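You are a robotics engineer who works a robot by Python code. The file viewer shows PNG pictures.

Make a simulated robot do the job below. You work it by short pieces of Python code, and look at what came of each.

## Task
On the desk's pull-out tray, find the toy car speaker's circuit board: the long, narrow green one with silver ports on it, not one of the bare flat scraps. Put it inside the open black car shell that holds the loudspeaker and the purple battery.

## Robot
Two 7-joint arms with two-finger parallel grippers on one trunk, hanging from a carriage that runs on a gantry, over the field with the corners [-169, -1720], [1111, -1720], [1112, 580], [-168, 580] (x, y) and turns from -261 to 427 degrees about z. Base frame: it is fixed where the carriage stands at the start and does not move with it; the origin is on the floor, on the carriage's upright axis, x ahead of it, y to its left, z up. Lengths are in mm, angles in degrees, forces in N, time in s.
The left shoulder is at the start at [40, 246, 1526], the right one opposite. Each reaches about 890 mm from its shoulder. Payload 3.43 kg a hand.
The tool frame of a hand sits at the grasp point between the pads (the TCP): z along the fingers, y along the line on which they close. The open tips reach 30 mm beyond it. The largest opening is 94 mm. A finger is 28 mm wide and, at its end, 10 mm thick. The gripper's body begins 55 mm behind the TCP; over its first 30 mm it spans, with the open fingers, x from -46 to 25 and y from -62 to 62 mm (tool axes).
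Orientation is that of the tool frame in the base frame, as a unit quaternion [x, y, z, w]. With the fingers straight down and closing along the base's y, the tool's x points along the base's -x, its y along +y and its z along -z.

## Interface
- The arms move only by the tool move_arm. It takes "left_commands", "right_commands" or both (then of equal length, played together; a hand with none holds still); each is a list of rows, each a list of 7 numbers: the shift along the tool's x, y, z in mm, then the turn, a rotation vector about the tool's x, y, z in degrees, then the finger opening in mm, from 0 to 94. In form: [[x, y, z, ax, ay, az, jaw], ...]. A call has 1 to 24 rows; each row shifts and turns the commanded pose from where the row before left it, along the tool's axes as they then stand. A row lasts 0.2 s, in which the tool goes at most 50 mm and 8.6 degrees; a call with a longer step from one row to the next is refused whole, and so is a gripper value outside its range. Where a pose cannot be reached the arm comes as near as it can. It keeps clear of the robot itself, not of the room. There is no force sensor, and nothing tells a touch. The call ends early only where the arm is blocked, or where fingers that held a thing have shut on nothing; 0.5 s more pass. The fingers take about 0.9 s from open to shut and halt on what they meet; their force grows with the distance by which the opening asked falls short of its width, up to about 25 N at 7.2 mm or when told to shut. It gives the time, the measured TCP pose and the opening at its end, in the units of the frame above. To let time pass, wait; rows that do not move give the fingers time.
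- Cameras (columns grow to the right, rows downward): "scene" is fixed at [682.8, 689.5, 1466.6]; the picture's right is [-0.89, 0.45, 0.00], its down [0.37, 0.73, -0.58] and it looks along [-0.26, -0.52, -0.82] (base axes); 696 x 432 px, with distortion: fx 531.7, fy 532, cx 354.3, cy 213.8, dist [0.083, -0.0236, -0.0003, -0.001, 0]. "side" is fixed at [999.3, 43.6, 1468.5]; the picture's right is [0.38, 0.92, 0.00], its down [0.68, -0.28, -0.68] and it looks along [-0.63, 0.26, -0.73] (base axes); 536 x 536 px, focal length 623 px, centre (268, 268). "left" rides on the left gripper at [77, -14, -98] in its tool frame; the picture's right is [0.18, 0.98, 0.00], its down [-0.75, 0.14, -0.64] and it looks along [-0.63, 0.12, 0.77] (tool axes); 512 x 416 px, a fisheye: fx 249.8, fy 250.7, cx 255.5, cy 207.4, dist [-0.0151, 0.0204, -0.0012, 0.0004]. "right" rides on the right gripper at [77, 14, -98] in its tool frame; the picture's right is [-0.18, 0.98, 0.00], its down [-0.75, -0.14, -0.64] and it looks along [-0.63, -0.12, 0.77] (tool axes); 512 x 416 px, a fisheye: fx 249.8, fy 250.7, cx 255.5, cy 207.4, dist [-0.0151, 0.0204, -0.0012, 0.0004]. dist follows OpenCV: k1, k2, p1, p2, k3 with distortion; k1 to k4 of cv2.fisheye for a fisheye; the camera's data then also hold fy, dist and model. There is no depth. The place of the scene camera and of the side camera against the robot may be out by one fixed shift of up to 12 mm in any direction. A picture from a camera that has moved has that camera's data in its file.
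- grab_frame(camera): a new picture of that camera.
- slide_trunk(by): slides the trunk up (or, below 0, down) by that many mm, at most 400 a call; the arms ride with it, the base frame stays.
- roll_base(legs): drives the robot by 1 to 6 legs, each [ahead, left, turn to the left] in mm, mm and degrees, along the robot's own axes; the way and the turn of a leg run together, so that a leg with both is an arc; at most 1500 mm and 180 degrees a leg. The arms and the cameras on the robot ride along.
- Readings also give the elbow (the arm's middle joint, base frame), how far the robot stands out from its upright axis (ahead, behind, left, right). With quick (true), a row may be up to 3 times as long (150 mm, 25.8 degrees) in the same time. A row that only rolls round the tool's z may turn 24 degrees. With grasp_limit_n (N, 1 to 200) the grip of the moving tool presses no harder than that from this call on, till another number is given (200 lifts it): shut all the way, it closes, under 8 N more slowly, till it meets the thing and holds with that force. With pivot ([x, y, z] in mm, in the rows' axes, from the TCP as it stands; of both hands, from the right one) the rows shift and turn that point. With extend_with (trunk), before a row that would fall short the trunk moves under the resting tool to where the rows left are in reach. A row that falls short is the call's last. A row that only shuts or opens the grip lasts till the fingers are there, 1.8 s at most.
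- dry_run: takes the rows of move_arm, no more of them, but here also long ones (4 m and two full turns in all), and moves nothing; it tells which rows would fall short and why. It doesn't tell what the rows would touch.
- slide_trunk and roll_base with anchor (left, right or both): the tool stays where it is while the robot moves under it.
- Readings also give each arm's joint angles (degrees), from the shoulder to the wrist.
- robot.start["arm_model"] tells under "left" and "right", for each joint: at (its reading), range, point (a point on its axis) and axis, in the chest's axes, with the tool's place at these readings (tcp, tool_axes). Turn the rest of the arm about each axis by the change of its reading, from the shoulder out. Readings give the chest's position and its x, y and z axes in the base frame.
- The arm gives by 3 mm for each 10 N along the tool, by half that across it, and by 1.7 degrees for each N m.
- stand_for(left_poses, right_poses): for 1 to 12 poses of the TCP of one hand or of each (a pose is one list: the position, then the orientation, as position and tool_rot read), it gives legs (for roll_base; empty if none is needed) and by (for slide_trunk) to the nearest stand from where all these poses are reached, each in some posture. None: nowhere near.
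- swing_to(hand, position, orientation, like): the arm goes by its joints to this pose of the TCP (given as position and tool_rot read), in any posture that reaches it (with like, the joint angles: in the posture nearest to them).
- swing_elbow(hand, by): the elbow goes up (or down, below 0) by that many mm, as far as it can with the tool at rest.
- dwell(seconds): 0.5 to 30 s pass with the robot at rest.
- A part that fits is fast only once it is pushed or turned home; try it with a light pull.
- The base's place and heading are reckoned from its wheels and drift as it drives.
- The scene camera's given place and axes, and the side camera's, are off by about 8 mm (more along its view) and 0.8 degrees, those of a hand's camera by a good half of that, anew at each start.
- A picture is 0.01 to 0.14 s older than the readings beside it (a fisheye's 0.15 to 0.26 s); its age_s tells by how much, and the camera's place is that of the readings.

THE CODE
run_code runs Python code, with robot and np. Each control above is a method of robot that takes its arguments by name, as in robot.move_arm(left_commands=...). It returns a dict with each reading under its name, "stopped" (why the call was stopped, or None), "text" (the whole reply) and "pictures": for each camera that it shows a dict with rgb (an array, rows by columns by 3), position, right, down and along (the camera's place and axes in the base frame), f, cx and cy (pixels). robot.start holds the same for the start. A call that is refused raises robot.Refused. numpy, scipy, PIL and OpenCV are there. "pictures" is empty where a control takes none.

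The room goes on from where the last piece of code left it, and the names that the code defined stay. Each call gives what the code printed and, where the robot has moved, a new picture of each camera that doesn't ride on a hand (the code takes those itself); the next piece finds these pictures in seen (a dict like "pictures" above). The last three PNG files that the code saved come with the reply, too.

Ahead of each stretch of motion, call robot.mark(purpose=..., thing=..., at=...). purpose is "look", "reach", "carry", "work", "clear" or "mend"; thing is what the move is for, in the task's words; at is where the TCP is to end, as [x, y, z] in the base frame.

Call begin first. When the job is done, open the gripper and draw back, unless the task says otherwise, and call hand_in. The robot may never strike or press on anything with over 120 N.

Request:
begin()

```text
The code runs in /workdir/runs/start0.
t: 0.0
left_position: [243.3, 307.7, 1051.1]
left_tool_rot: [0.0, 1.0, -0.001, 0.0]
left_gripper_width: 94.1
left_joint angles: [-31.2, -1.5, 7.2, 129.3, 16.9, -98.6, -23.7]
left_elbow: [-108.5, 240.5, 1223.6]
right_position: [389.9, 33.8, 925.8]
right_tool_rot: [0.0, 1.0, 0.0, 0.001]
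right_gripper_width: 93.9
right_joint angles: [8.3, -7.4, -38.2, 70.4, 4.0, -81.5, 34.8]
right_elbow: [113.2, -181.0, 1201.3]
trunk travel left (down, up): [-679.0, 102.0]
robot x, y, heading: [0.8, -2.7, 0.2]
stands out: [444.0, 176.0, 368.0, 310.0]
chest position: [-0.2, 0.5, 1526.7]
chest axes: [[1.0, 0.0, 0.0], [0.0, 1.0, 0.0], [0.0, 0.0, 1.0]]
at 0 s; pictures: scene, side
```

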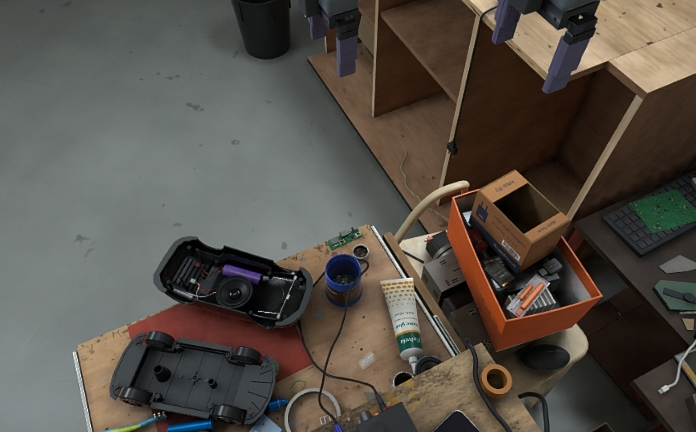

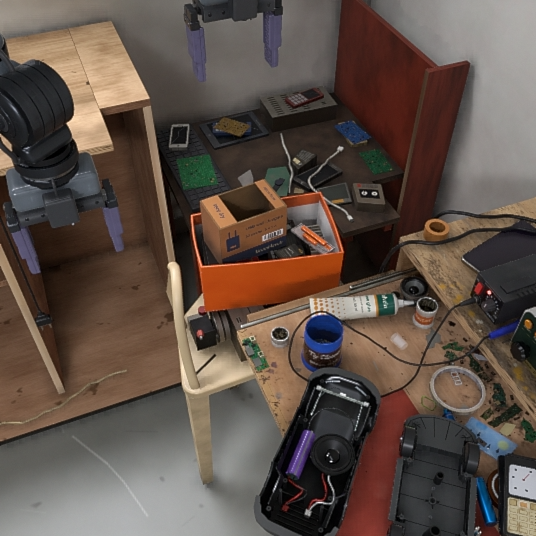

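```python
from PIL import Image
import cv2
print(robot.start.keys())
P=robot.start['pictures']
for k,v in P.items():
    print(k,{a:b for a,b in v.items() if a!='rgb'})
def crop(rgb,box,s,name):
    im=Image.fromarray(rgb).crop(box); im=im.resize((im.width*s,im.height*s),Image.LANCZOS); im.save(name)
crop(P['scene']['rgb'],(300,200,420,290),8,'a.png')
crop(P['side']['rgb'],(220,300,340,400),8,'b.png')
crop(P['side']['rgb'],(220,280,536,536),4,'c.png')
print(robot.start['arm_model'])
```

```text
dict_keys(['stopped', 'text', 't', 'left_position', 'left_tool_rot', 'left_gripper_width', 'left_joint angles', 'left_elbow', 'right_position', 'right_tool_rot', 'right_gripper_width', 'right_joint angles', 'right_elbow', 'trunk travel left (down, up)', 'robot x, y, heading', 'stands out', 'chest position', 'chest axes', 'pictures', 'arm_model'])
scene {'position': array([ 682.8,  689.5, 1466.6]), 'right': array([-0.894 ,  0.4481,  0.    ]), 'down': array([ 0.3661,  0.7305, -0.5765]), 'along': array([-0.2583, -0.5154, -0.8171]), 'f': 531.7, 'cx': 354.3, 'cy': 213.8, 'fy': 532.0, 'dist': array([ 0.083 , -0.0236, -0.0003, -0.001 ,  0.    ]), 'model': 'radial', 'age_s': 0.111}
right {'position': array([ 313.8,   47.9, 1023.3]), 'right': array([1.834e-01, 9.830e-01, 6.000e-04]), 'down': array([ 0.7539, -0.141 ,  0.6416]), 'along': array([ 0.6308, -0.1172, -0.7671]), 'f': 249.8, 'cx': 255.5, 'cy': 207.4, 'fy': 250.7, 'dist': array([-0.0151,  0.0204, -0.0012,  0.0004]), 'model': 'fisheye', 'age_s': 0.179}
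left {'position': array([ 166.3,  291.6, 1149.5]), 'right': array([-1.835e-01,  9.830e-01, -3.000e-04]), 'down': array([0.7534, 0.1408, 0.6422]), 'along': array([ 0.6314,  0.1176, -0.7665]), 'f': 249.8, 'cx': 255.5, 'cy': 207.4, 'fy': 250.7, 'dist': array([-0.0151,  0.0204, -0.0012,  0.0004]), 'model': 'fisheye', 'age_s': 0.255}
side {'position': array([ 999.3,   43.6, 1468.5]), 'right': array([0.3806, 0.9248, 0.    ]), 'down': array([ 0.677 , -0.2786, -0.6812]), 'along': array([-0.6299,  0.2592, -0.7321]), 'f': 622.9, 'cx': 268.0, 'cy': 268.0, 'age_s': 0.116}
{'left': {'at': [-31.18, -1.48, 7.24, 129.32, 16.89, -98.55, -23.67], 'range': [[-66.0, 170.0], [-23.0, 147.0], [-147.0, 147.0], [2.0, 144.0], [-84.0, 84.0], [-115.0, 115.0], [-172.0, 172.0]], 'point': [[40.0, 173.2, 0.0], [40.0, 246.2, 0.0], [-12.6, 243.6, -86.9], [-108.9, 241.4, -305.9], [173.7, 275.4, -296.5], [244.5, 306.5, -284.9], [244.5, 306.5, -339.9]], 'axis': [[0.0, -1.0, 0.0], [0.8555, 0.0, -0.5177], [0.5176, 0.0259, 0.8553], [0.121, -0.9917, -0.0433], [-0.1363, -0.0598, 0.9889], [0.4015, -0.9159, 0.0], [0.0, -0.0001, 1.0]], 'slides': [False, False, False, False, False, False, False], 'tcp': [244.5, 306.5, -474.9], 'tool_axes': [[-1.0, 0.0, 0.0], [0.0, 1.0, 0.0001], [0.0, 0.0001, -1.0]]}, 'right': {'at': [8.34, -7.41, -38.21, 70.41, 4.0, -81.52, 34.85], 'range': [[-66.0, 170.0], [-23.0, 147.0], [-147.0, 147.0], [2.0, 144.0], [-84.0, 84.0], [-115.0, 115.0], [-172.0, 172.0]], 'point': [[40.0, -173.2, 0.0], [40.0, -246.2, 0.0], [54.6, -233.1, -99.7], [112.7, -183.3, -326.4], [326.8, -10.1, -399.0], [390.2, 34.1, -410.5], [390.2, 34.1, -465.5]], 'axis': [[0.0, -1.0, 0.0], [-0.9894, 0.0, -0.1451], [0.1439, 0.129, -0.9811], [0.6267, -0.7792, -0.0105], [-0.1212, -0.0841, -0.9891], [0.5714, -0.8206, -0.0002], [-0.0002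, 0.0001, -1.0]], 'slides': [False, False, False, False, False, False, False], 'tcp': [390.2, 34.1, -600.5], 'tool_axes': [[-1.0, 0.0, 0.0002], [0.0, 1.0, 0.0001], [-0.0002, 0.0001, -1.0]]}}
at 0 s; pictures: a.png, b.png, c.png
```

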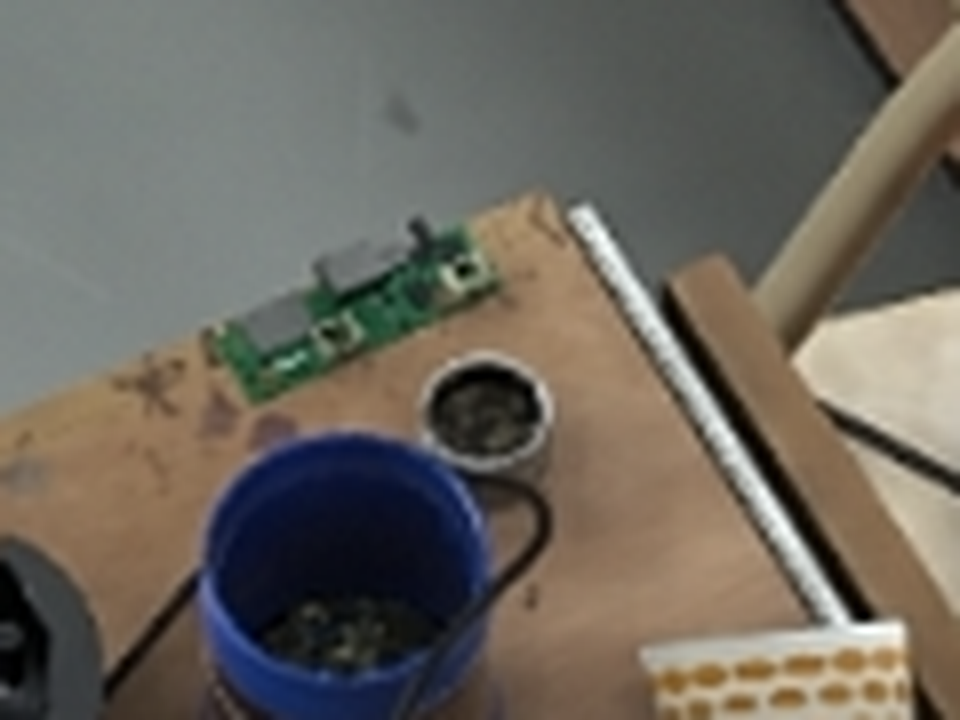

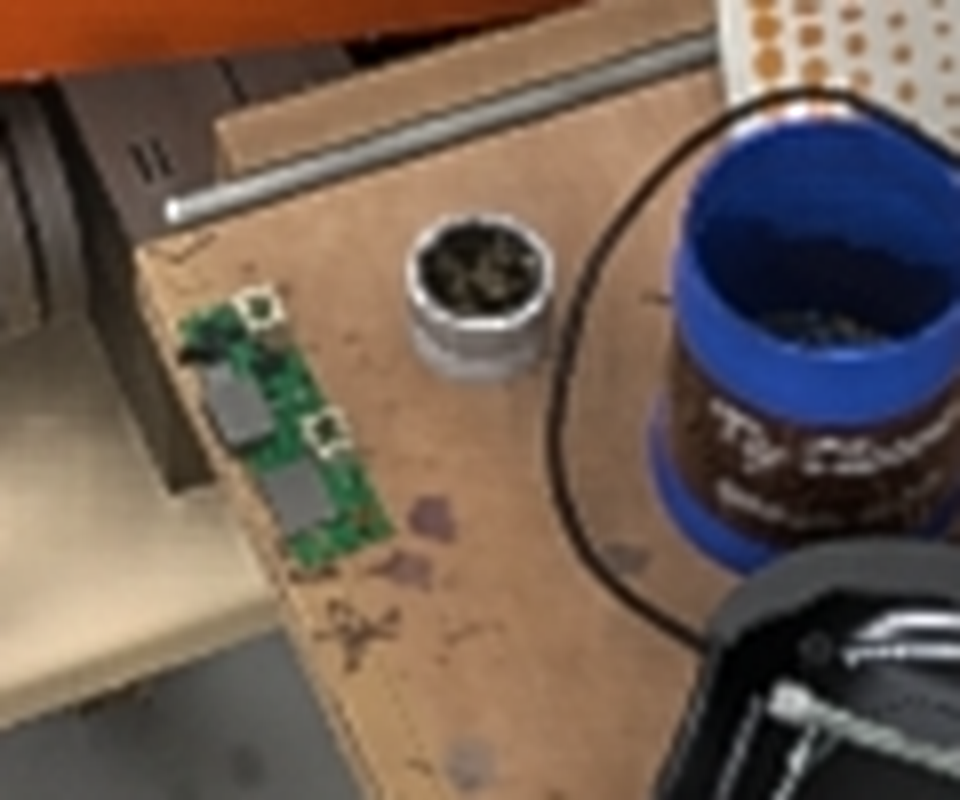

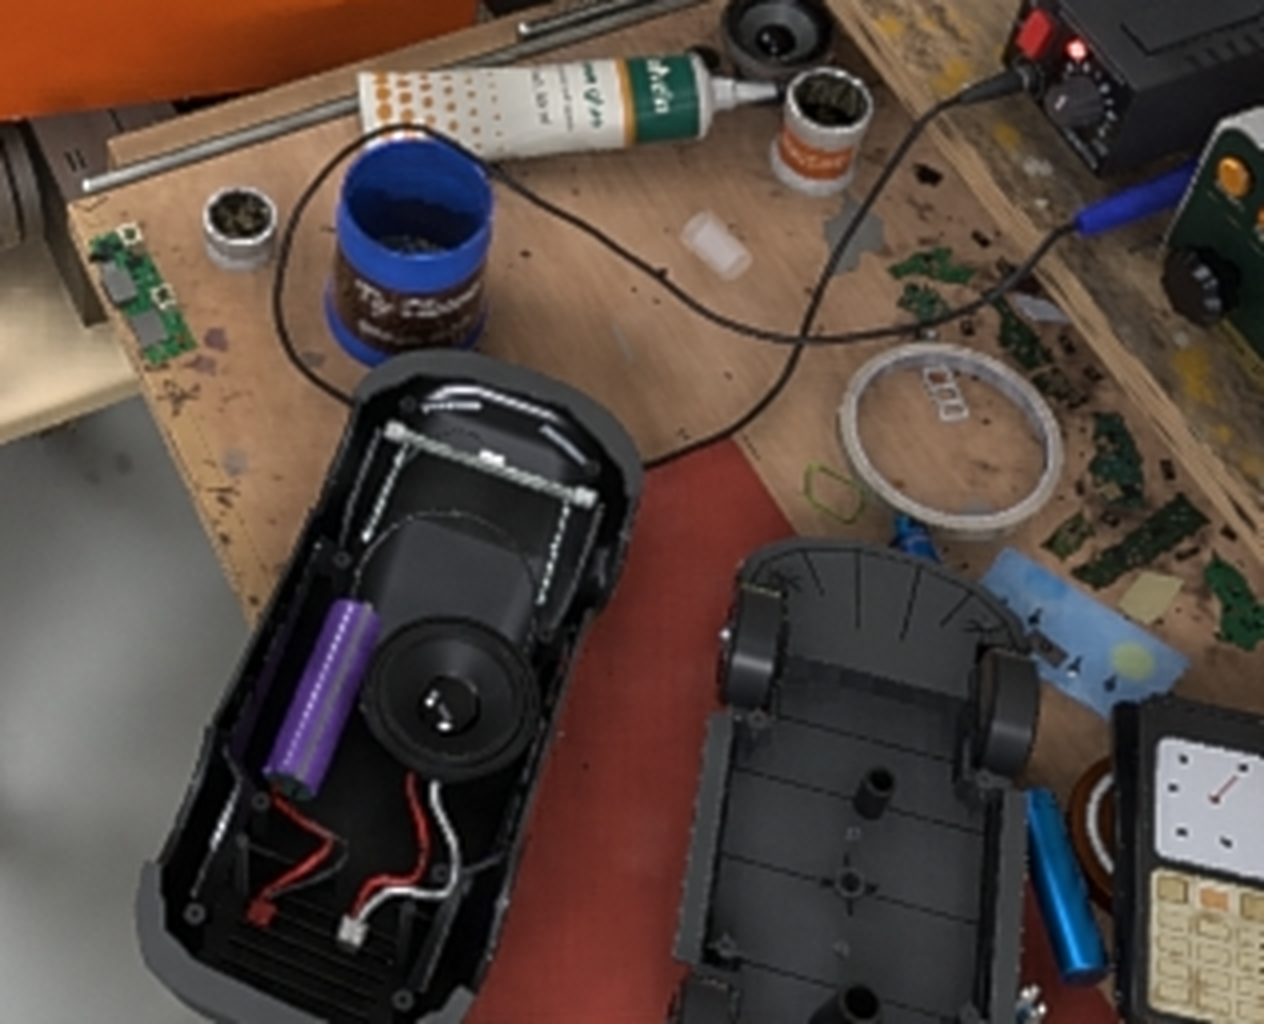

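```python
def ray(c,u,v):
    K=np.array([[c['f'],0,c['cx']],[0,c.get('fy',c['f']),c['cy']],[0,0,1.]])
    pt=np.array([[[u,v]]],float)
    m=c.get('model')
    if m=='fisheye': x,y=cv2.fisheye.undistortPoints(pt,K,np.array(c['dist'],float))[0,0]
    elif m=='radial': x,y=cv2.undistortPoints(pt,K,np.array(c['dist'],float))[0,0]
    else: x,y=(u-c['cx'])/c['f'],(v-c['cy'])/c['f']
    d=x*np.array(c['right'])+y*np.array(c['down'])+np.array(c['along'])
    return np.array(c['position'],float),d/np.linalg.norm(d)
def proj(c,p):
    p=np.atleast_2d(np.array(p,float))-c['position']
    q=np.stack([p@c['right'],p@c['down'],p@c['along']],1)
    K=np.array([[c['f'],0,c['cx']],[0,c.get('fy',c['f']),c['cy']],[0,0,1.]])
    m=c.get('model')
    if m=='fisheye': return cv2.fisheye.projectPoints(q[None],np.zeros(3),np.zeros(3),K,np.array(c['dist'],float))[0][0]
    return cv2.projectPoints(q,np.zeros(3),np.zeros(3),K,np.array(c['dist'],float) if m else None)[0][:,0]
def tri(*rs):
    A=np.zeros((3,3));b=np.zeros(3)
    for o,d in rs:
        M=np.eye(3)-np.outer(d,d);A+=M;b+=M@o
    p=np.linalg.solve(A,b)
    return p,[round(float(np.linalg.norm(np.cross(p-o,d))),1) for o,d in rs]
def onz(r,z):
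    o,d=r;return o+d*(z-o[2])/d[2]
np.set_printoptions(precision=1,suppress=True)
S,D=P['scene'],P['side']
def a(x,y):return ray(S,300+x/8-.5,200+y/8-.5)
def b(x,y):return ray(D,220+x/8-.5,300+y/8-.5)
for n,pa,pb in [('tray corner',(541,190),(137,250)),('btn1',(462,270),(259,307)),('btn2',(337,333),(327,432)),('c1',(253,404),(394,533)),('c2',(212,335),(305,571)),('c3',(466,226),(177,320)),('c4',(502,287),(268,292)),('port',(280,322),(297,497)),('usb',(360,260),(235,405)),('tin',(486,408),(480,270)),('rail',(580,212),(173,211))]:
    print(n,*tri(a(*pa),b(*pb)))
crop(S['rgb'],(140,220,330,340),6,'a.png')
crop(P['right']['rgb'],(0,0,512,416),2,'b.png')
crop(P['left']['rgb'],(0,0,512,416),2,'c.png')
```

```text
tray corner [425.5 224.4 681.3] [2.3, 2.3]
btn1 [453.  239.7 688.7] [2.3, 2.3]
btn2 [484.2 241.3 687.2] [2.4, 2.4]
c1 [506.5 245.9 681.3] [2.3, 2.3]
c2 [507.8 226.9 682. ] [2.9, 2.9]
c3 [444.8 225.6 681.6] [2.3, 2.3]
c4 [445.6 244.2 682.5] [2.6, 2.6]
port [493.3 231.3 683.8] [2.6, 2.6]
usb [471.9 227.2 687.9] [2.6, 2.6]
tin [467.8 279.4 699.4] [2.8, 2.8]
rail [420.7 234.2 682.7] [2.0, 2.0]
at 0 s; pictures: a.png, b.png, c.png
```

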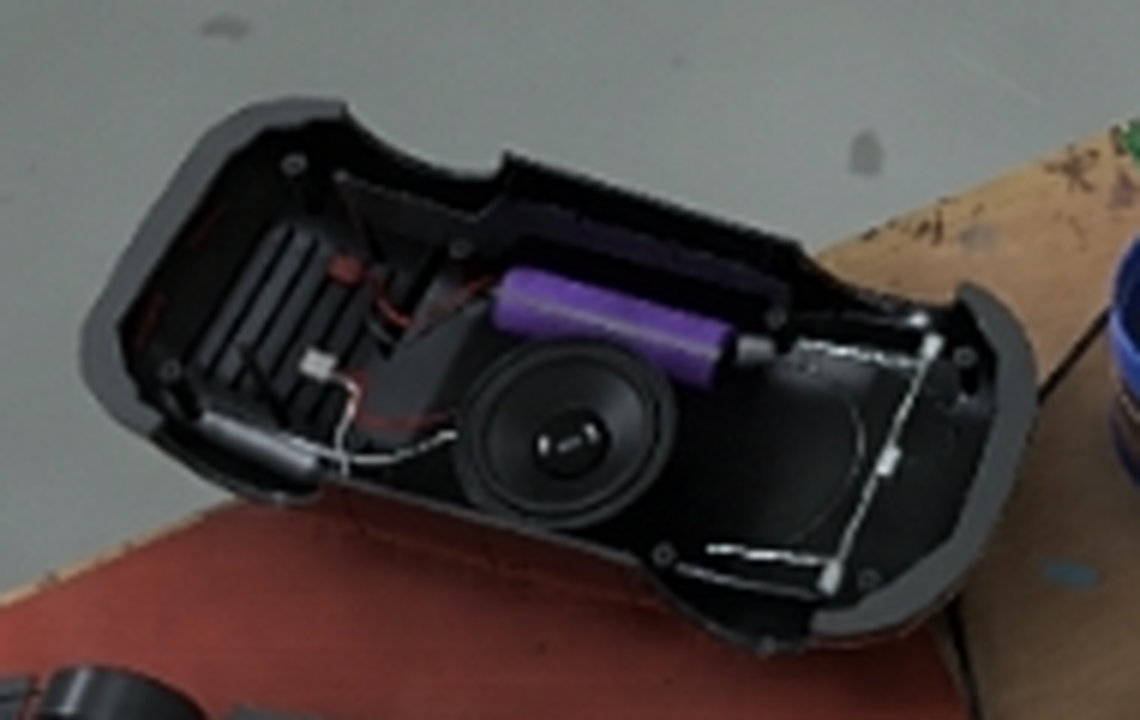

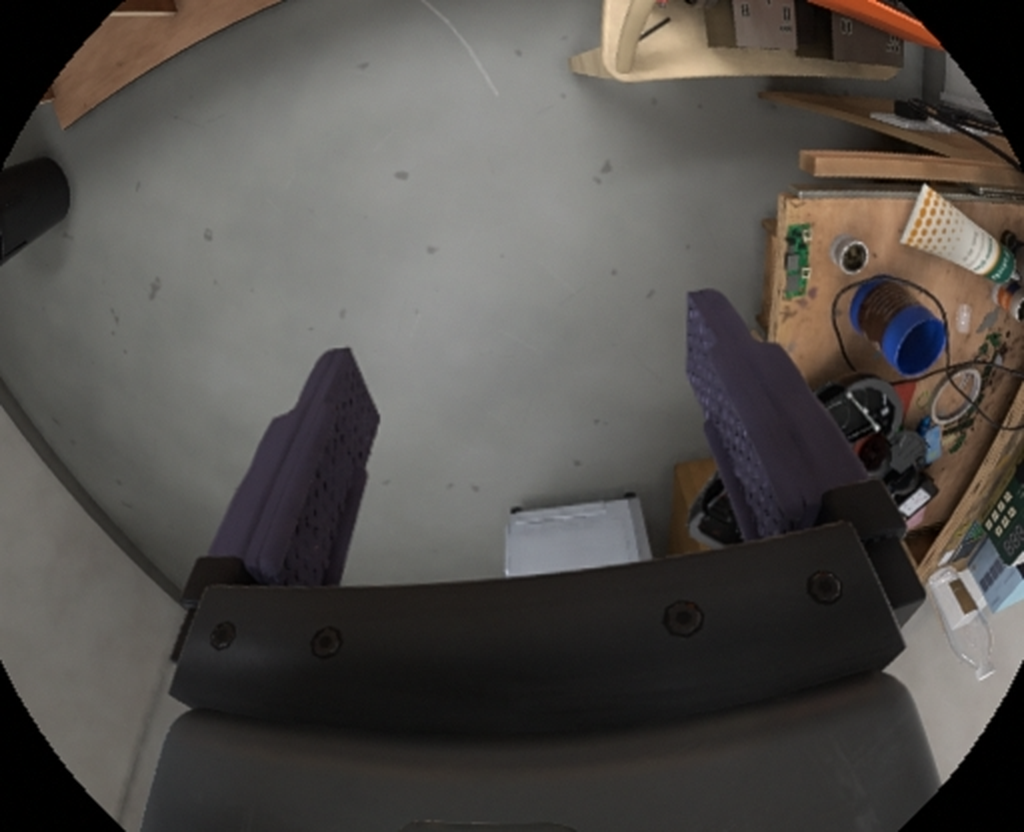

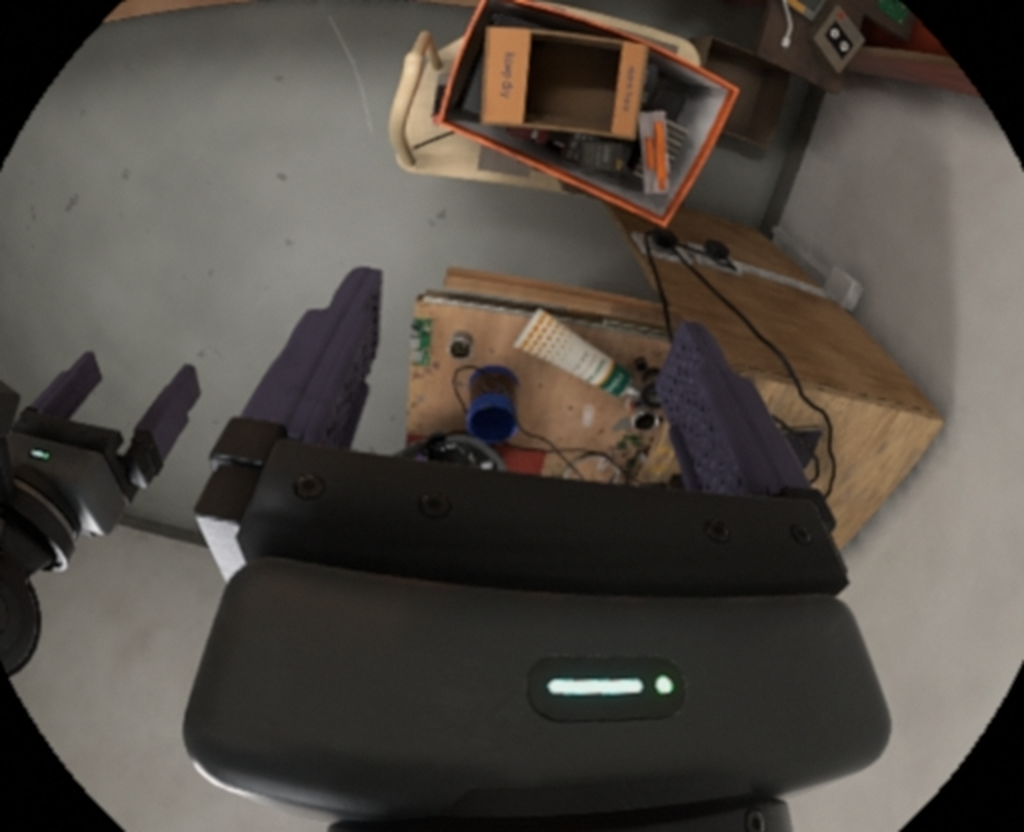

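```python
def a(x,y):return ray(S,140+x/6-.5,220+y/6-.5)
def b(x,y):return ray(D,220+x/4-.5,280+y/4-.5)
for n,pa,pb in [('spk',(570,443),(447,705)),('wconn',(316,362),(351,931)),('rconn',(346,268),(261,912)),('A',(294,162),(194,912)),('B',(170,371),(402,998)),('C',(461,247),(262,801)),('D',(776,316),(342,558)),('E',(665,552),(546,632)),('F',(964,355),(409,404)),('G',(868,578),(593,468)),('L1',(932,345),(397,432)),('L2',(829,578),(585,495)),('Lm',(889,461),(491,458)),('bat1',(725,352),(355,612)),('bat2',(505,298),(290,778)),('w1',(800,345),(367,540)),('w2',(708,549),(543,602))]:
    print(n,*tri(a(*pa),b(*pb)))
def crop2(rgb,box,s,name,g=.55):
    crop((255*(rgb/255.)**g).astype(np.uint8),box,s,name)
crop2(S['rgb'],(140,220,330,340),6,'a.png')
crop2(D['rgb'],(240,356,400,536),6,'b.png')
crop2(P['right']['rgb'],(370,80,490,240),6,'c.png',1)
```

```text
spk [681.5 262.3 704.1] [2.1, 2.1]
wconn [734.  203.8 695.7] [2.1, 2.1]
rconn [718.3 180.1 697. ] [2.2, 2.2]
A [719.6 157.3 720.8] [1.8, 1.8]
B [766.2 204.5 720. ] [1.8, 1.8]
C [688.5 193.1 704.9] [2.3, 2.3]
D [620.1 252.4 705.8] [2.5, 2.5]
E [670.6 303.9 705.4] [2.8, 2.8]
F [582.  294.9 721.9] [2.7, 2.7]
G [628.6 342.  721.7] [3.3, 3.3]
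L1 [588.4 286.9 718.7] [3.2, 3.2]
L2 [636.4 335.8 718.8] [2.4, 2.4]
Lm [610.8 312.7 718.7] [2.6, 2.6]
bat1 [635.5 250.7 695.7] [2.4, 2.4]
bat2 [681.9 206.9 695.1] [1.2, 1.2]
w1 [617.3 263.4 705.7] [2.2, 2.2]
w2 [660.5 308.1 705.5] [2.8, 2.8]
at 0 s; pictures: a.png, b.png, c.png
```

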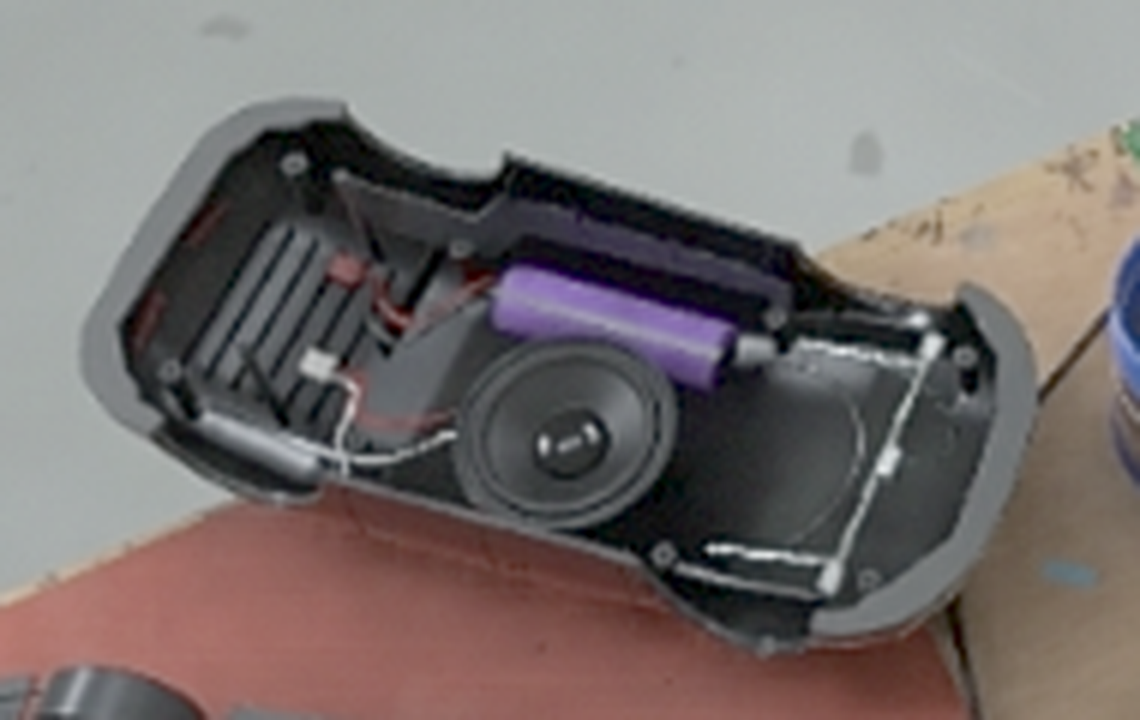

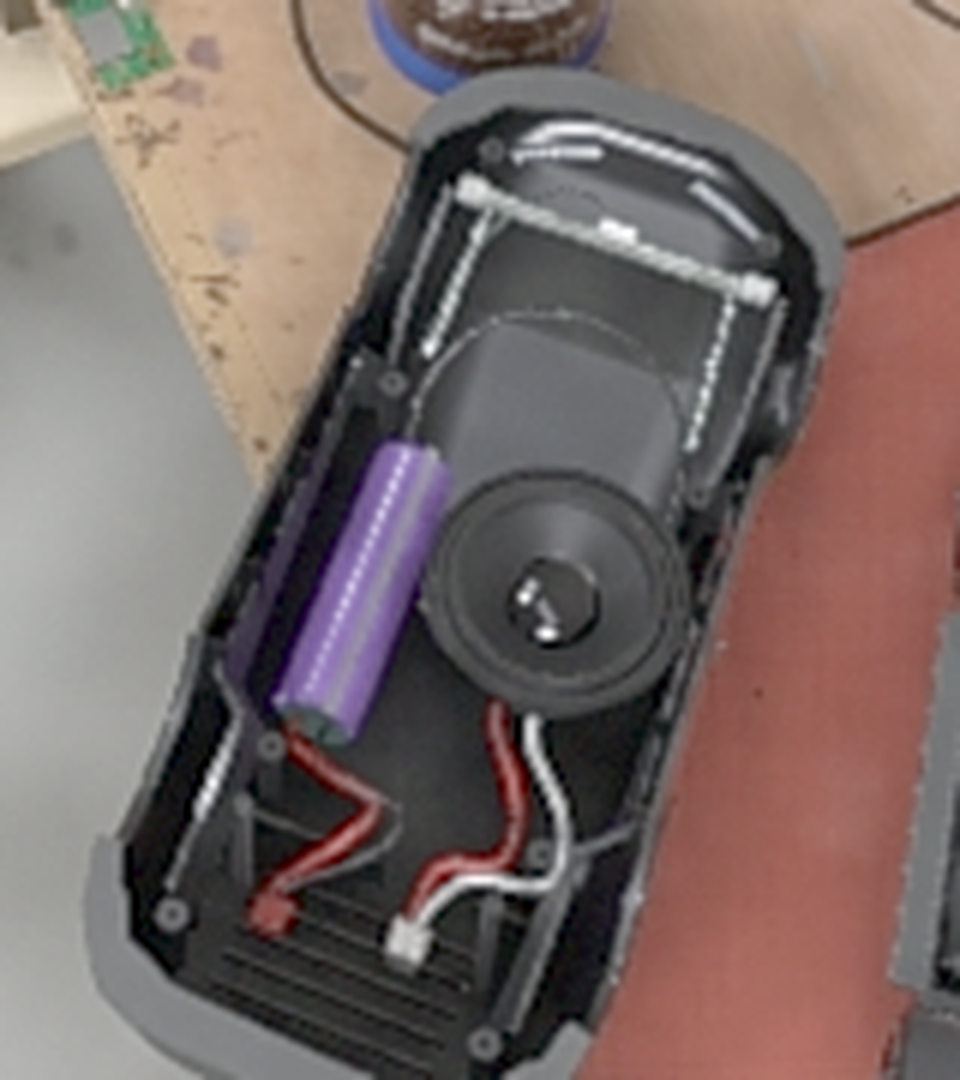

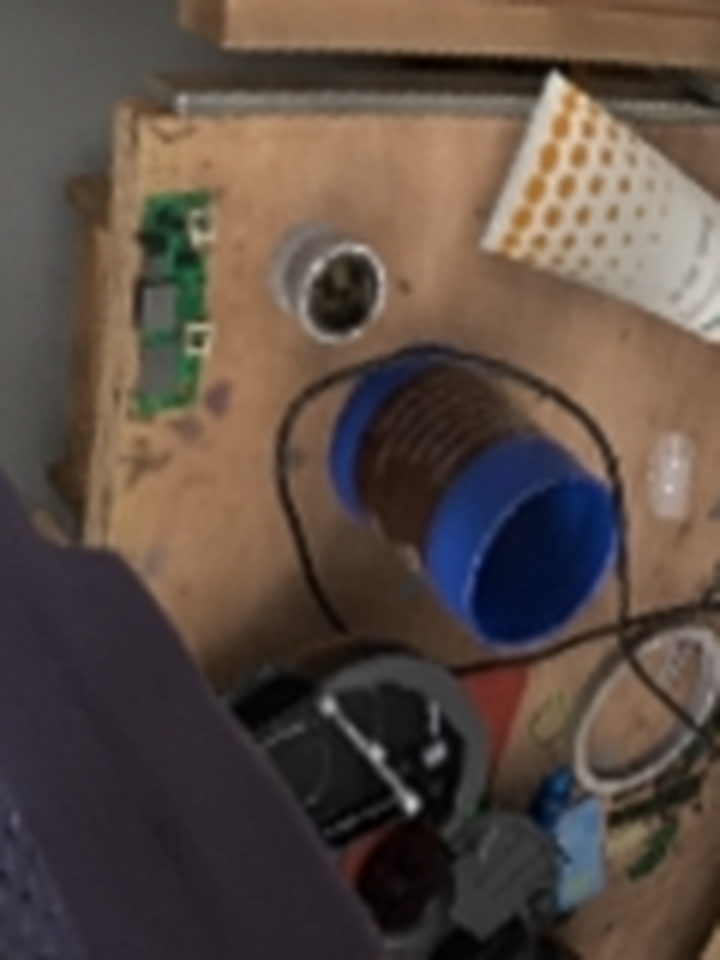

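```python
R0,L0=P['right'],P['left']
def a(x,y):return ray(S,300+x/8-.5,200+y/8-.5)
def b(x,y):return ray(D,220+x/8-.5,300+y/8-.5)
def r(x,y):return ray(R0,370+x/6-.5,80+y/6-.5)
print('cup',*tri(a(346,555),b(830,235)), *tri(a(346,555),b(830,235),r(543,560)))
print('btn1',*tri(a(462,270),b(259,307),r(201,224)))
print('btn2',*tri(a(337,333),b(327,432),r(197,340)))
print('shelf',*tri(ray(S,645,96),ray(D,150,102)))
print('chair',*tri(ray(S,465,184),ray(D,173,265)))
print('orange',*tri(ray(S,601,295),ray(D,344,252)),*tri(ray(S,506,321),ray(D,344,252)))
from scipy.spatial.transform import Rotation as Rot
Rdown=Rot.from_quat([0,1,0,0])
def Q(yaw): return (Rot.from_euler('z',yaw,degrees=True)*Rdown)
poses=[[476,236,711]+list(Q(0).as_quat()),[476,236,830]+list(Q(0).as_quat()),[638,287,830]+list(Q(45).as_quat()),[638,287,725]+list(Q(45).as_quat())]
print(robot.stand_for(left_poses=poses)['text'])
print(robot.stand_for(right_poses=poses)['text'])
crop(S['rgb'],(280,0,620,120),4,'a.png')
crop(D['rgb'],(0,40,160,290),4,'b.png')
crop(S['rgb'],(290,210,420,340),7,'c.png')
```

```text
cup [521.2 324.6 752.2] [2.5, 2.5] [521.4 328.6 759.1] [1.8, 7.5, 7.6]
btn1 [453.  243.6 693.3] [2.3, 6.0, 6.7]
btn2 [485.  245.5 693.5] [2.2, 6.6, 6.7]
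shelf [-146.5  247.9  757.6] [3.5, 3.5]
chair [177.5 184.2 606.4] [3.2, 3.2]
orange [175.5 516.5 594.8] [69.5, 69.5] [302.9 478.7 647.4] [5.0, 5.0]
legs: [[75.0, 0.0, 0.0]]
by: -400.0
legs: [[150.0, 225.0, 0.0]]
by: -500.0
at 0 s; pictures: scene, side, a.png, b.png, c.png
```

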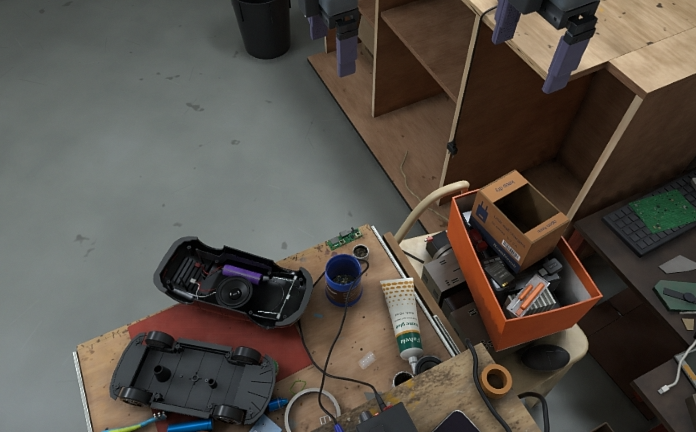

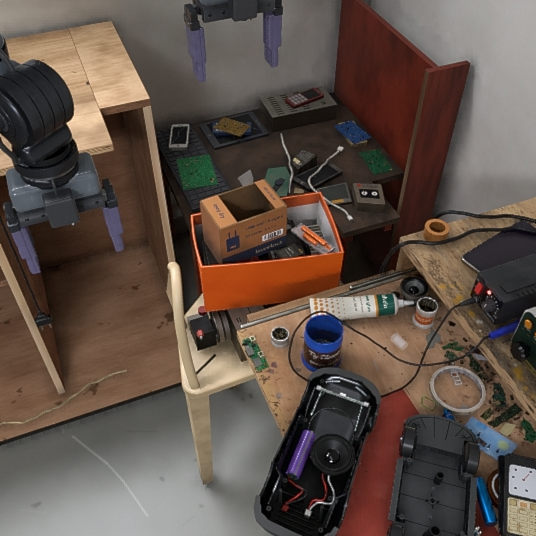

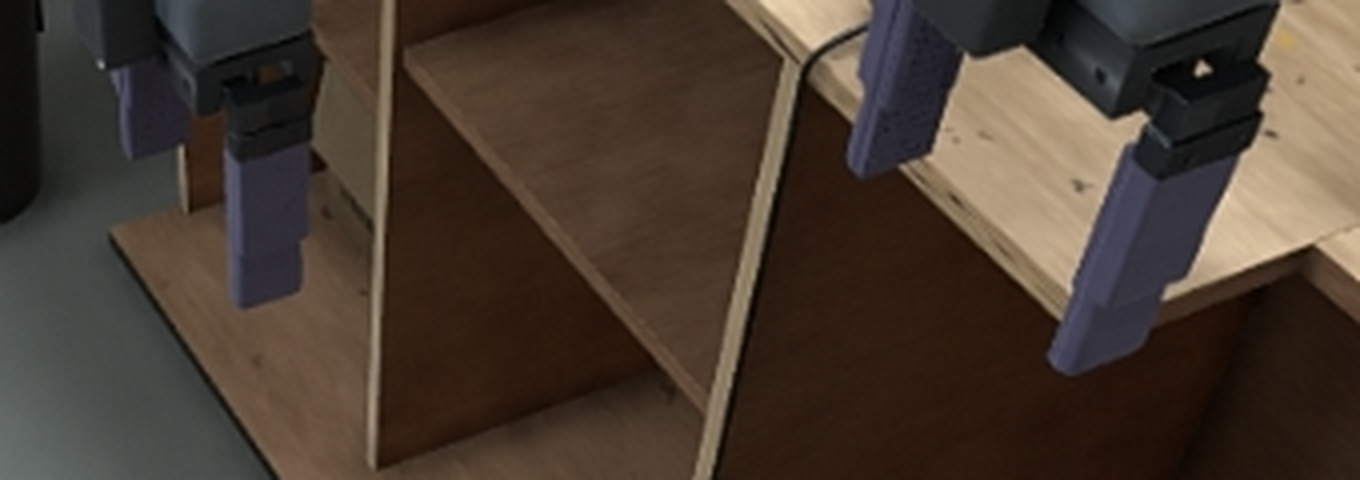

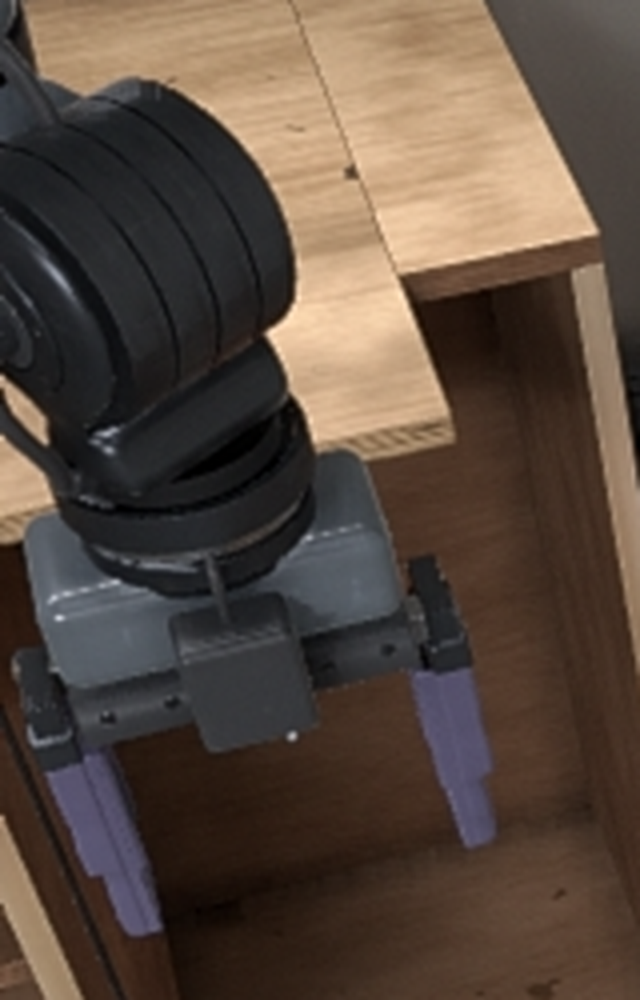

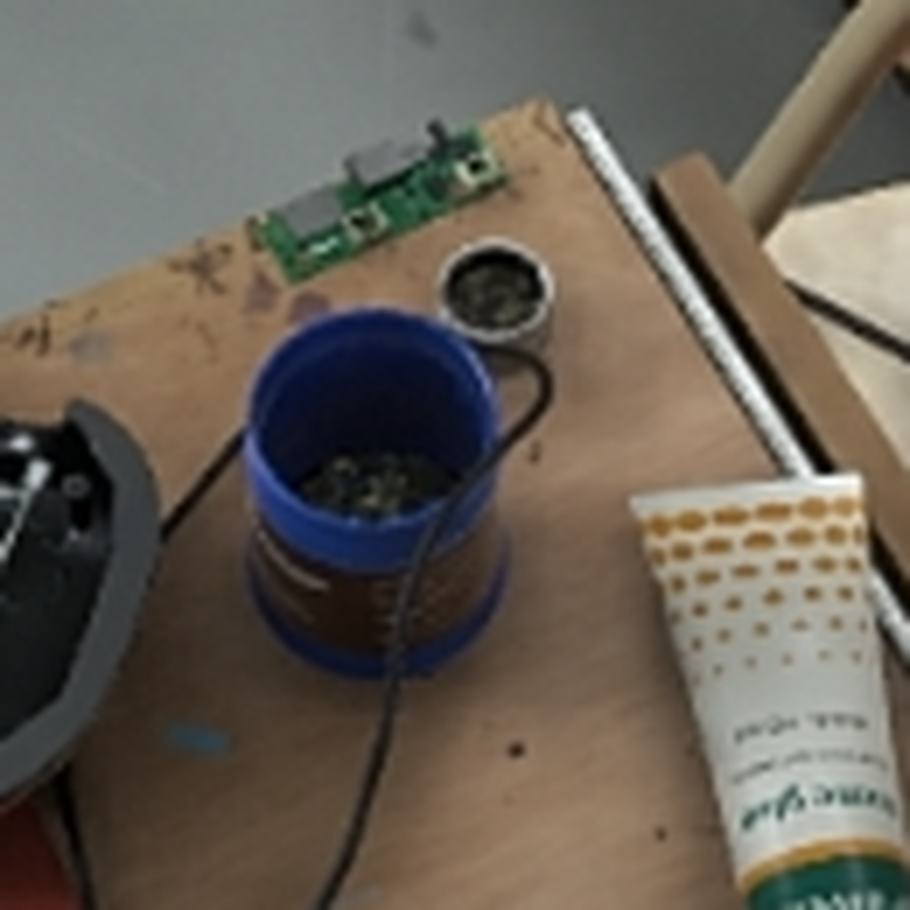

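```python
from PIL import ImageDraw
def fingerpts(pos,q,w):
    R=Rot.from_quat(q); out=[]
    for s in (-1,1):
        out.append(np.array(pos)+R.apply([[x,s*(w/2+t),30] for x,t in [(-14,0),(14,0),(14,10),(-14,10),(-14,0)]]))
    return out
def overlay(c,box,s,polys,name=None,g=1,pts=None):
    im=Image.fromarray((255*(c['rgb']/255.)**g).astype(np.uint8)).crop(box); im=im.resize((im.width*s,im.height*s),Image.BICUBIC)
    d=ImageDraw.Draw(im)
    for p in polys:
        uv=(proj(c,p)+.5-np.array(box[:2]))*s
        d.line([tuple(x) for x in uv],fill=(255,255,0),width=1)
    if pts is not None:
        for x,y in (proj(c,pts)+.5-np.array(box[:2]))*s: d.ellipse([x-3,y-3,x+3,y+3],outline=(255,0,0))
    if name: im.save(name)
    return im
st=robot.start
fl=fingerpts(st['left_position'],st['left_tool_rot'],94); fr=fingerpts(st['right_position'],st['right_tool_rot'],94)
sheet=Image.new('RGB',(1600,800)); boxes={}
for j,c in enumerate((S,D)):
    for i,f in enumerate(fl+fr):
        u,v=proj(c,f[:4].mean(0))[0]; u,v=int(u),int(v)
        box=(u-20,v-24,u+20,v+16); boxes[j,i]=box
        sheet.paste(overlay(c,box,10,[f]),(400*i,400*j))
sheet.save('a.png'); print(boxes)
```

```text
{(0, 0): (486, 19, 526, 59), (0, 1): (538, 68, 578, 108), (0, 2): (301, 15, 341, 55), (0, 3): (328, 52, 368, 92), (1, 0): (181, 50, 221, 90), (1, 1): (251, 36, 291, 76), (1, 2): (19, 239, 59, 279), (1, 3): (100, 217, 140, 257)}
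at 0 s; pictures: a.png
```

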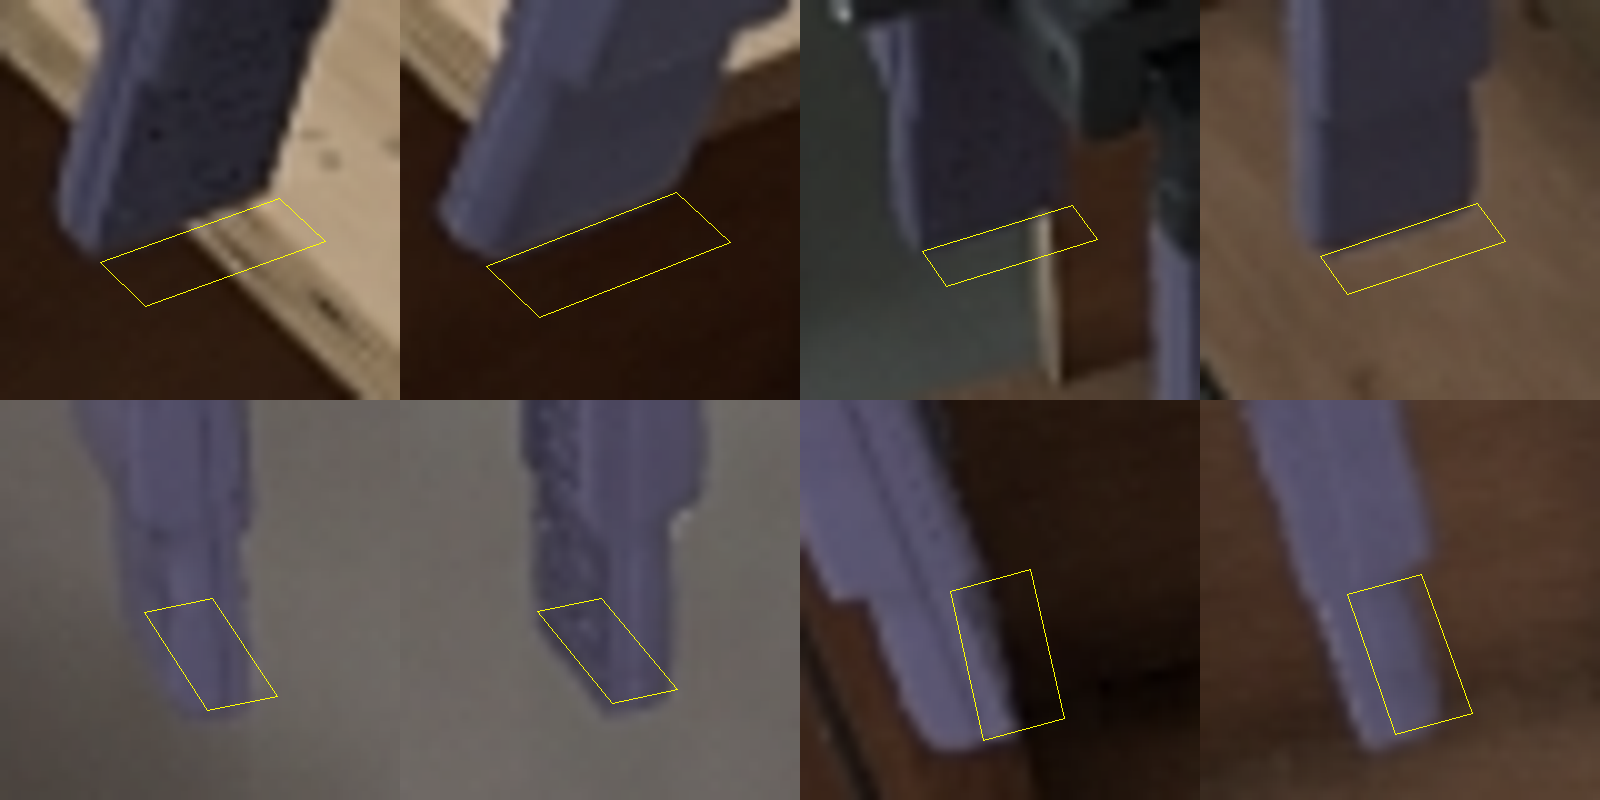

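```python
from scipy.optimize import least_squares
def adj(c,x):
    c=dict(c); M=np.stack([c['right'],c['down'],c['along']],1)
    U,_,Vt=np.linalg.svd(M); M=U@Vt
    c['position']=np.array(c['position'])+M@x[:3]
    M2=M@Rot.from_rotvec(np.radians(x[3:6])).as_matrix()
    c['right'],c['down'],c['along']=M2.T
    return c
def px(o,s): return lambda x,y:(o[0]+x/s-.5,o[1]+y/s-.5)
sa,sb,sr=px((300,200),8),px((220,300),8),px((370,80),6)
sa2,sb2=px((140,220),6),px((220,280),4)
OBS={}
for n,pa,pb in [('tc',(541,190),(137,250)),('btn1',(462,270),(259,307)),('btn2',(337,333),(327,432)),('c1',(253,404),(394,533)),('c2',(212,335),(305,571)),('c3',(466,226),(177,320)),('c4',(502,287),(268,292)),('port',(280,322),(297,497)),('usb',(360,260),(235,405)),('tin',(486,408),(480,270)),('rail',(580,212),(173,211)),('cup',(346,555),(830,235))]:
    OBS[n]={'S':sa(*pa),'D':sb(*pb)}
for n,pa,pb in [('spk',(570,443),(447,705)),('wconn',(316,362),(351,931)),('rconn',(346,268),(261,912)),('A',(294,162),(194,912)),('B',(170,371),(402,998)),('C',(461,247),(262,801)),('D',(776,316),(342,558)),('E',(665,552),(546,632)),('F',(964,355),(409,404)),('G',(868,578),(593,468)),('L1',(932,345),(397,432)),('L2',(829,578),(585,495)),('Lm',(889,461),(491,458)),('w1',(800,345),(367,540)),('w2',(708,549),(543,602))]:
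    OBS[n]={'S':sa2(*pa),'D':sb2(*pb)}
for n,p in [('btn1',(201,224)),('btn2',(197,340)),('tin',(342,292)),('rail',(183,102)),('L1',(328,706)),('L2',(411,804)),('Lm',(375,750))]: OBS[n]['R0']=sr(*p)
tipc=[f[:4].mean(0) for f in fl+fr]
KN=[('S',p,proj(S,p)[0]+d) for p,d in zip(tipc,[(-4.5,-4.8),(-4.9,-5.5),(-2.8,-3.8),(-2.9,-4.3)])]+[('D',p,proj(D,p)[0]+d) for p,d in zip(tipc,[(-2.8,1.5),(-.7,1.3),(-4.8,1.5),(-2.8,1.9)])]
CAM={'S':(S,0),'D':(D,1),'R0':(R0,2)}
def ba():
    names=list(OBS); p0=[tri(*[ray(CAM[k][0],*uv) for k,uv in OBS[n].items()])[0] for n in names]
    sig=np.array([[8,8,12,.6,.6,.6]]*2+[[3,3,5,.35,.35,.35]]*2)
    def f(x):
        cx=x[:24].reshape(4,6); pts=x[24:].reshape(-1,3)
        cs={k:adj(c,cx[i]) for k,(c,i) in CAM.items()}
        r=[(cx/sig).ravel()]
        for n,p in zip(names,pts):
            for k,uv in OBS[n].items(): r.append((proj(cs[k],p)[0]-uv)/.4)
        for k,p,uv in KN: r.append((proj(cs[k],p)[0]-uv)/1.)
        return np.concatenate(r)
    s=least_squares(f,np.concatenate([np.zeros(24),np.ravel(p0)]),diff_step=None)
    cx=s.x[:24].reshape(4,6); cov=np.linalg.inv(s.jac.T@s.jac); sd=np.sqrt(np.diag(cov))[24:].reshape(-1,3)
    return cx,dict(zip(names,s.x[24:].reshape(-1,3))),dict(zip(names,sd)),s
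cx,PT,SD,s=ba()
np.set_printoptions(precision=2)
print(cx,s.cost,len(s.fun))
np.set_printoptions(precision=1)
for n in PT: print(n,PT[n],SD[n])
S1,D1,R1=adj(S,cx[0]),adj(D,cx[1]),adj(R0,cx[2])
cb=[(700,648),(640,610),(590,560),(560,490),(555,420),(570,330),(610,240),(670,170),(720,122),(790,95),(850,97),(900,120),(955,152)]
cr=np.array([(345,632),(315,590),(292,520),(283,450),(300,400),(350,372),(420,352),(480,358),(550,392),(600,440),(618,500),(623,570),(628,640),(660,690),(715,740)])
tt=np.linspace(0,len(cr)-1,400); crd=np.stack([np.interp(tt,range(len(cr)),cr[:,i]) for i in (0,1)],1)
rr=[ray(R1,*sr(*q)) for q in crd]
for p in cb:
    r1=ray(D1,*sb(*p)); e=np.array([np.dot(np.cross(r1[1],q[1]),r1[0]-q[0]) for q in rr])
    print(p,[tri(r1,rr[i])[0] for i in np.where(e[1:]*e[:-1]<0)[0]])
print('box', onz(ray(R1,288,252),0), onz(ray(R1,288,252),400))
```

```text
[[ 1.97  2.43 -5.88 -0.34  0.08  0.34]
 [ 2.88 -5.71  4.52 -0.11  0.08 -0.43]
 [-1.42 -2.22  5.4   0.27 -0.35 -0.07]
 [-0.    0.    0.   -0.   -0.   -0.  ]] 11.23728215505295 162
tc [424.2 232.  679.2] [1.8 1.2 2.4]
btn1 [451.2 247.2 686.1] [1.7 1.1 2.2]
btn2 [483.5 249.  686.6] [1.7 1.1 2.2]
c1 [505.8 253.7 680.7] [1.8 1.2 2.4]
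c2 [507.1 234.8 681.3] [1.7 1.2 2.4]
c3 [443.6 233.3 679.8] [1.8 1.2 2.4]
c4 [444.4 251.9 680.8] [1.8 1.2 2.4]
port [492.4 239.1 682.8] [1.7 1.2 2.4]
usb [470.8 234.9 686.6] [1.7 1.1 2.4]
tin [466.7 287.1 698.2] [1.7 1.1 2.1]
rail [419.5 241.9 681.1] [1.7 1.1 2.2]
cup [520.3 332.1 752.1] [1.6 1.2 2. ]
spk [681.1 270.3 706.4] [1.8 1.4 2.6]
wconn [733.6 212.1 698.4] [1.8 1.5 2.9]
rconn [717.9 188.4 699.3] [1.8 1.5 2.8]
A [719.1 165.5 723. ] [1.7 1.4 2.7]
B [765.6 212.7 723.1] [1.8 1.6 2.9]
C [688.1 201.3 706.7] [1.8 1.4 2.7]
D [619.6 260.4 707. ] [1.7 1.3 2.4]
E [670.3 311.8 707.7] [1.8 1.4 2.6]
F [581.4 302.6 722.7] [1.7 1.2 2.3]
G [628.2 349.8 723.5] [1.8 1.4 2.4]
L1 [588.1 294.9 720.2] [1.7 1.2 2.2]
L2 [636.  343.6 720.9] [1.8 1.4 2.4]
Lm [610.3 320.5 719.9] [1.7 1.3 2.3]
w1 [616.8 271.3 706.9] [1.7 1.3 2.4]
w2 [660.2 316.  707.7] [1.8 1.4 2.6]
(700, 648) [array([550.7, 296.3, 681.8]), array([537.6, 303.6, 658.4])]
(640, 610) []
(590, 560) []
(560, 490) [array([537.3, 272.4, 727.8]), array([512.2, 284.6, 686.9])]
(555, 420) [array([499.9, 288.7, 691. ])]
(570, 330) [array([488.3, 296.5, 701.1])]
(610, 240) [array([478.9, 308.5, 711.9])]
(670, 170) [array([476.2, 321.5, 723.7])]
(720, 122) [array([477.7, 330.7, 736. ])]
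(790, 95) [array([483.9, 341.4, 746.1])]
(850, 97) [array([494.7, 347.9, 755.2])]
(900, 120) [array([524.3, 340.8, 786.1])]
(955, 152) [array([530.3, 349.1, 780.1])]
box [1539.    18.4    0. ] [1058.    29.3  400. ]
at 0 s; pictures: none, as the robot has not moved
```

```python
robot.mark(purpose="reach",thing="toy car speaker's circuit board",at=[475,243,711])
r1=robot.roll_base(legs=[[230,-65,0]]); print(r1['text'])
assert not r1['stopped']
r2=robot.slide_trunk(by=-240); print(r2['text'])
g=robot.grab_frame(camera='left'); L1=g['pictures']['left']
crop(L1['rgb'],(0,0,512,416),2,'a.png')
```

```text
t: 2.0
left_position: [472.9, 244.1, 1051.4]
left_tool_rot: [-0.002, 1.0, 0.001, 0.0]
left_gripper_width: 94.1
left_joint angles: [-31.2, -1.5, 7.2, 129.3, 16.9, -98.6, -23.7]
left_elbow: [118.5, 175.8, 1221.2]
right_position: [618.7, -28.7, 925.7]
right_tool_rot: [-0.002, 1.0, 0.0, 0.0]
right_gripper_width: 93.9
right_joint angles: [8.3, -7.4, -38.2, 70.4, 4.0, -81.5, 34.8]
right_elbow: [342.6, -248.2, 1202.9]
trunk travel left (down, up): [-679.0, 102.0]
robot x, y, heading: [228.0, -63.7, 0.2]
stands out: [444.0, 176.0, 368.0, 310.0]
chest position: [229.3, -64.8, 1526.1]
chest axes: [[1.0, 0.0034, 0.0001], [-0.0034, 1.0, 0.0], [-0.0001, 0.0, 1.0]]
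t: 5.5
left_position: [472.9, 243.1, 810.5]
left_tool_rot: [-0.002, 1.0, 0.001, 0.0]
left_gripper_width: 94.1
left_joint angles: [-31.2, -1.5, 7.2, 129.4, 16.9, -98.6, -23.6]
left_elbow: [120.2, 176.2, 980.0]
right_position: [619.9, -28.0, 685.9]
right_tool_rot: [-0.002, 1.0, 0.0, 0.0]
right_gripper_width: 93.9
right_joint angles: [8.3, -7.4, -38.2, 70.5, 4.3, -81.6, 34.6]
right_elbow: [343.3, -245.7, 959.7]
trunk travel left (down, up): [-439.0, 342.0]
robot x, y, heading: [228.5, -63.8, 0.2]
stands out: [444.0, 176.0, 369.0, 310.0]
chest position: [230.1, -64.2, 1285.9]
chest axes: [[1.0, 0.0035, 0.0], [-0.0035, 1.0, 0.0001], [0.0, -0.0001, 1.0]]
at 6 s; pictures: scene, side, a.png
```

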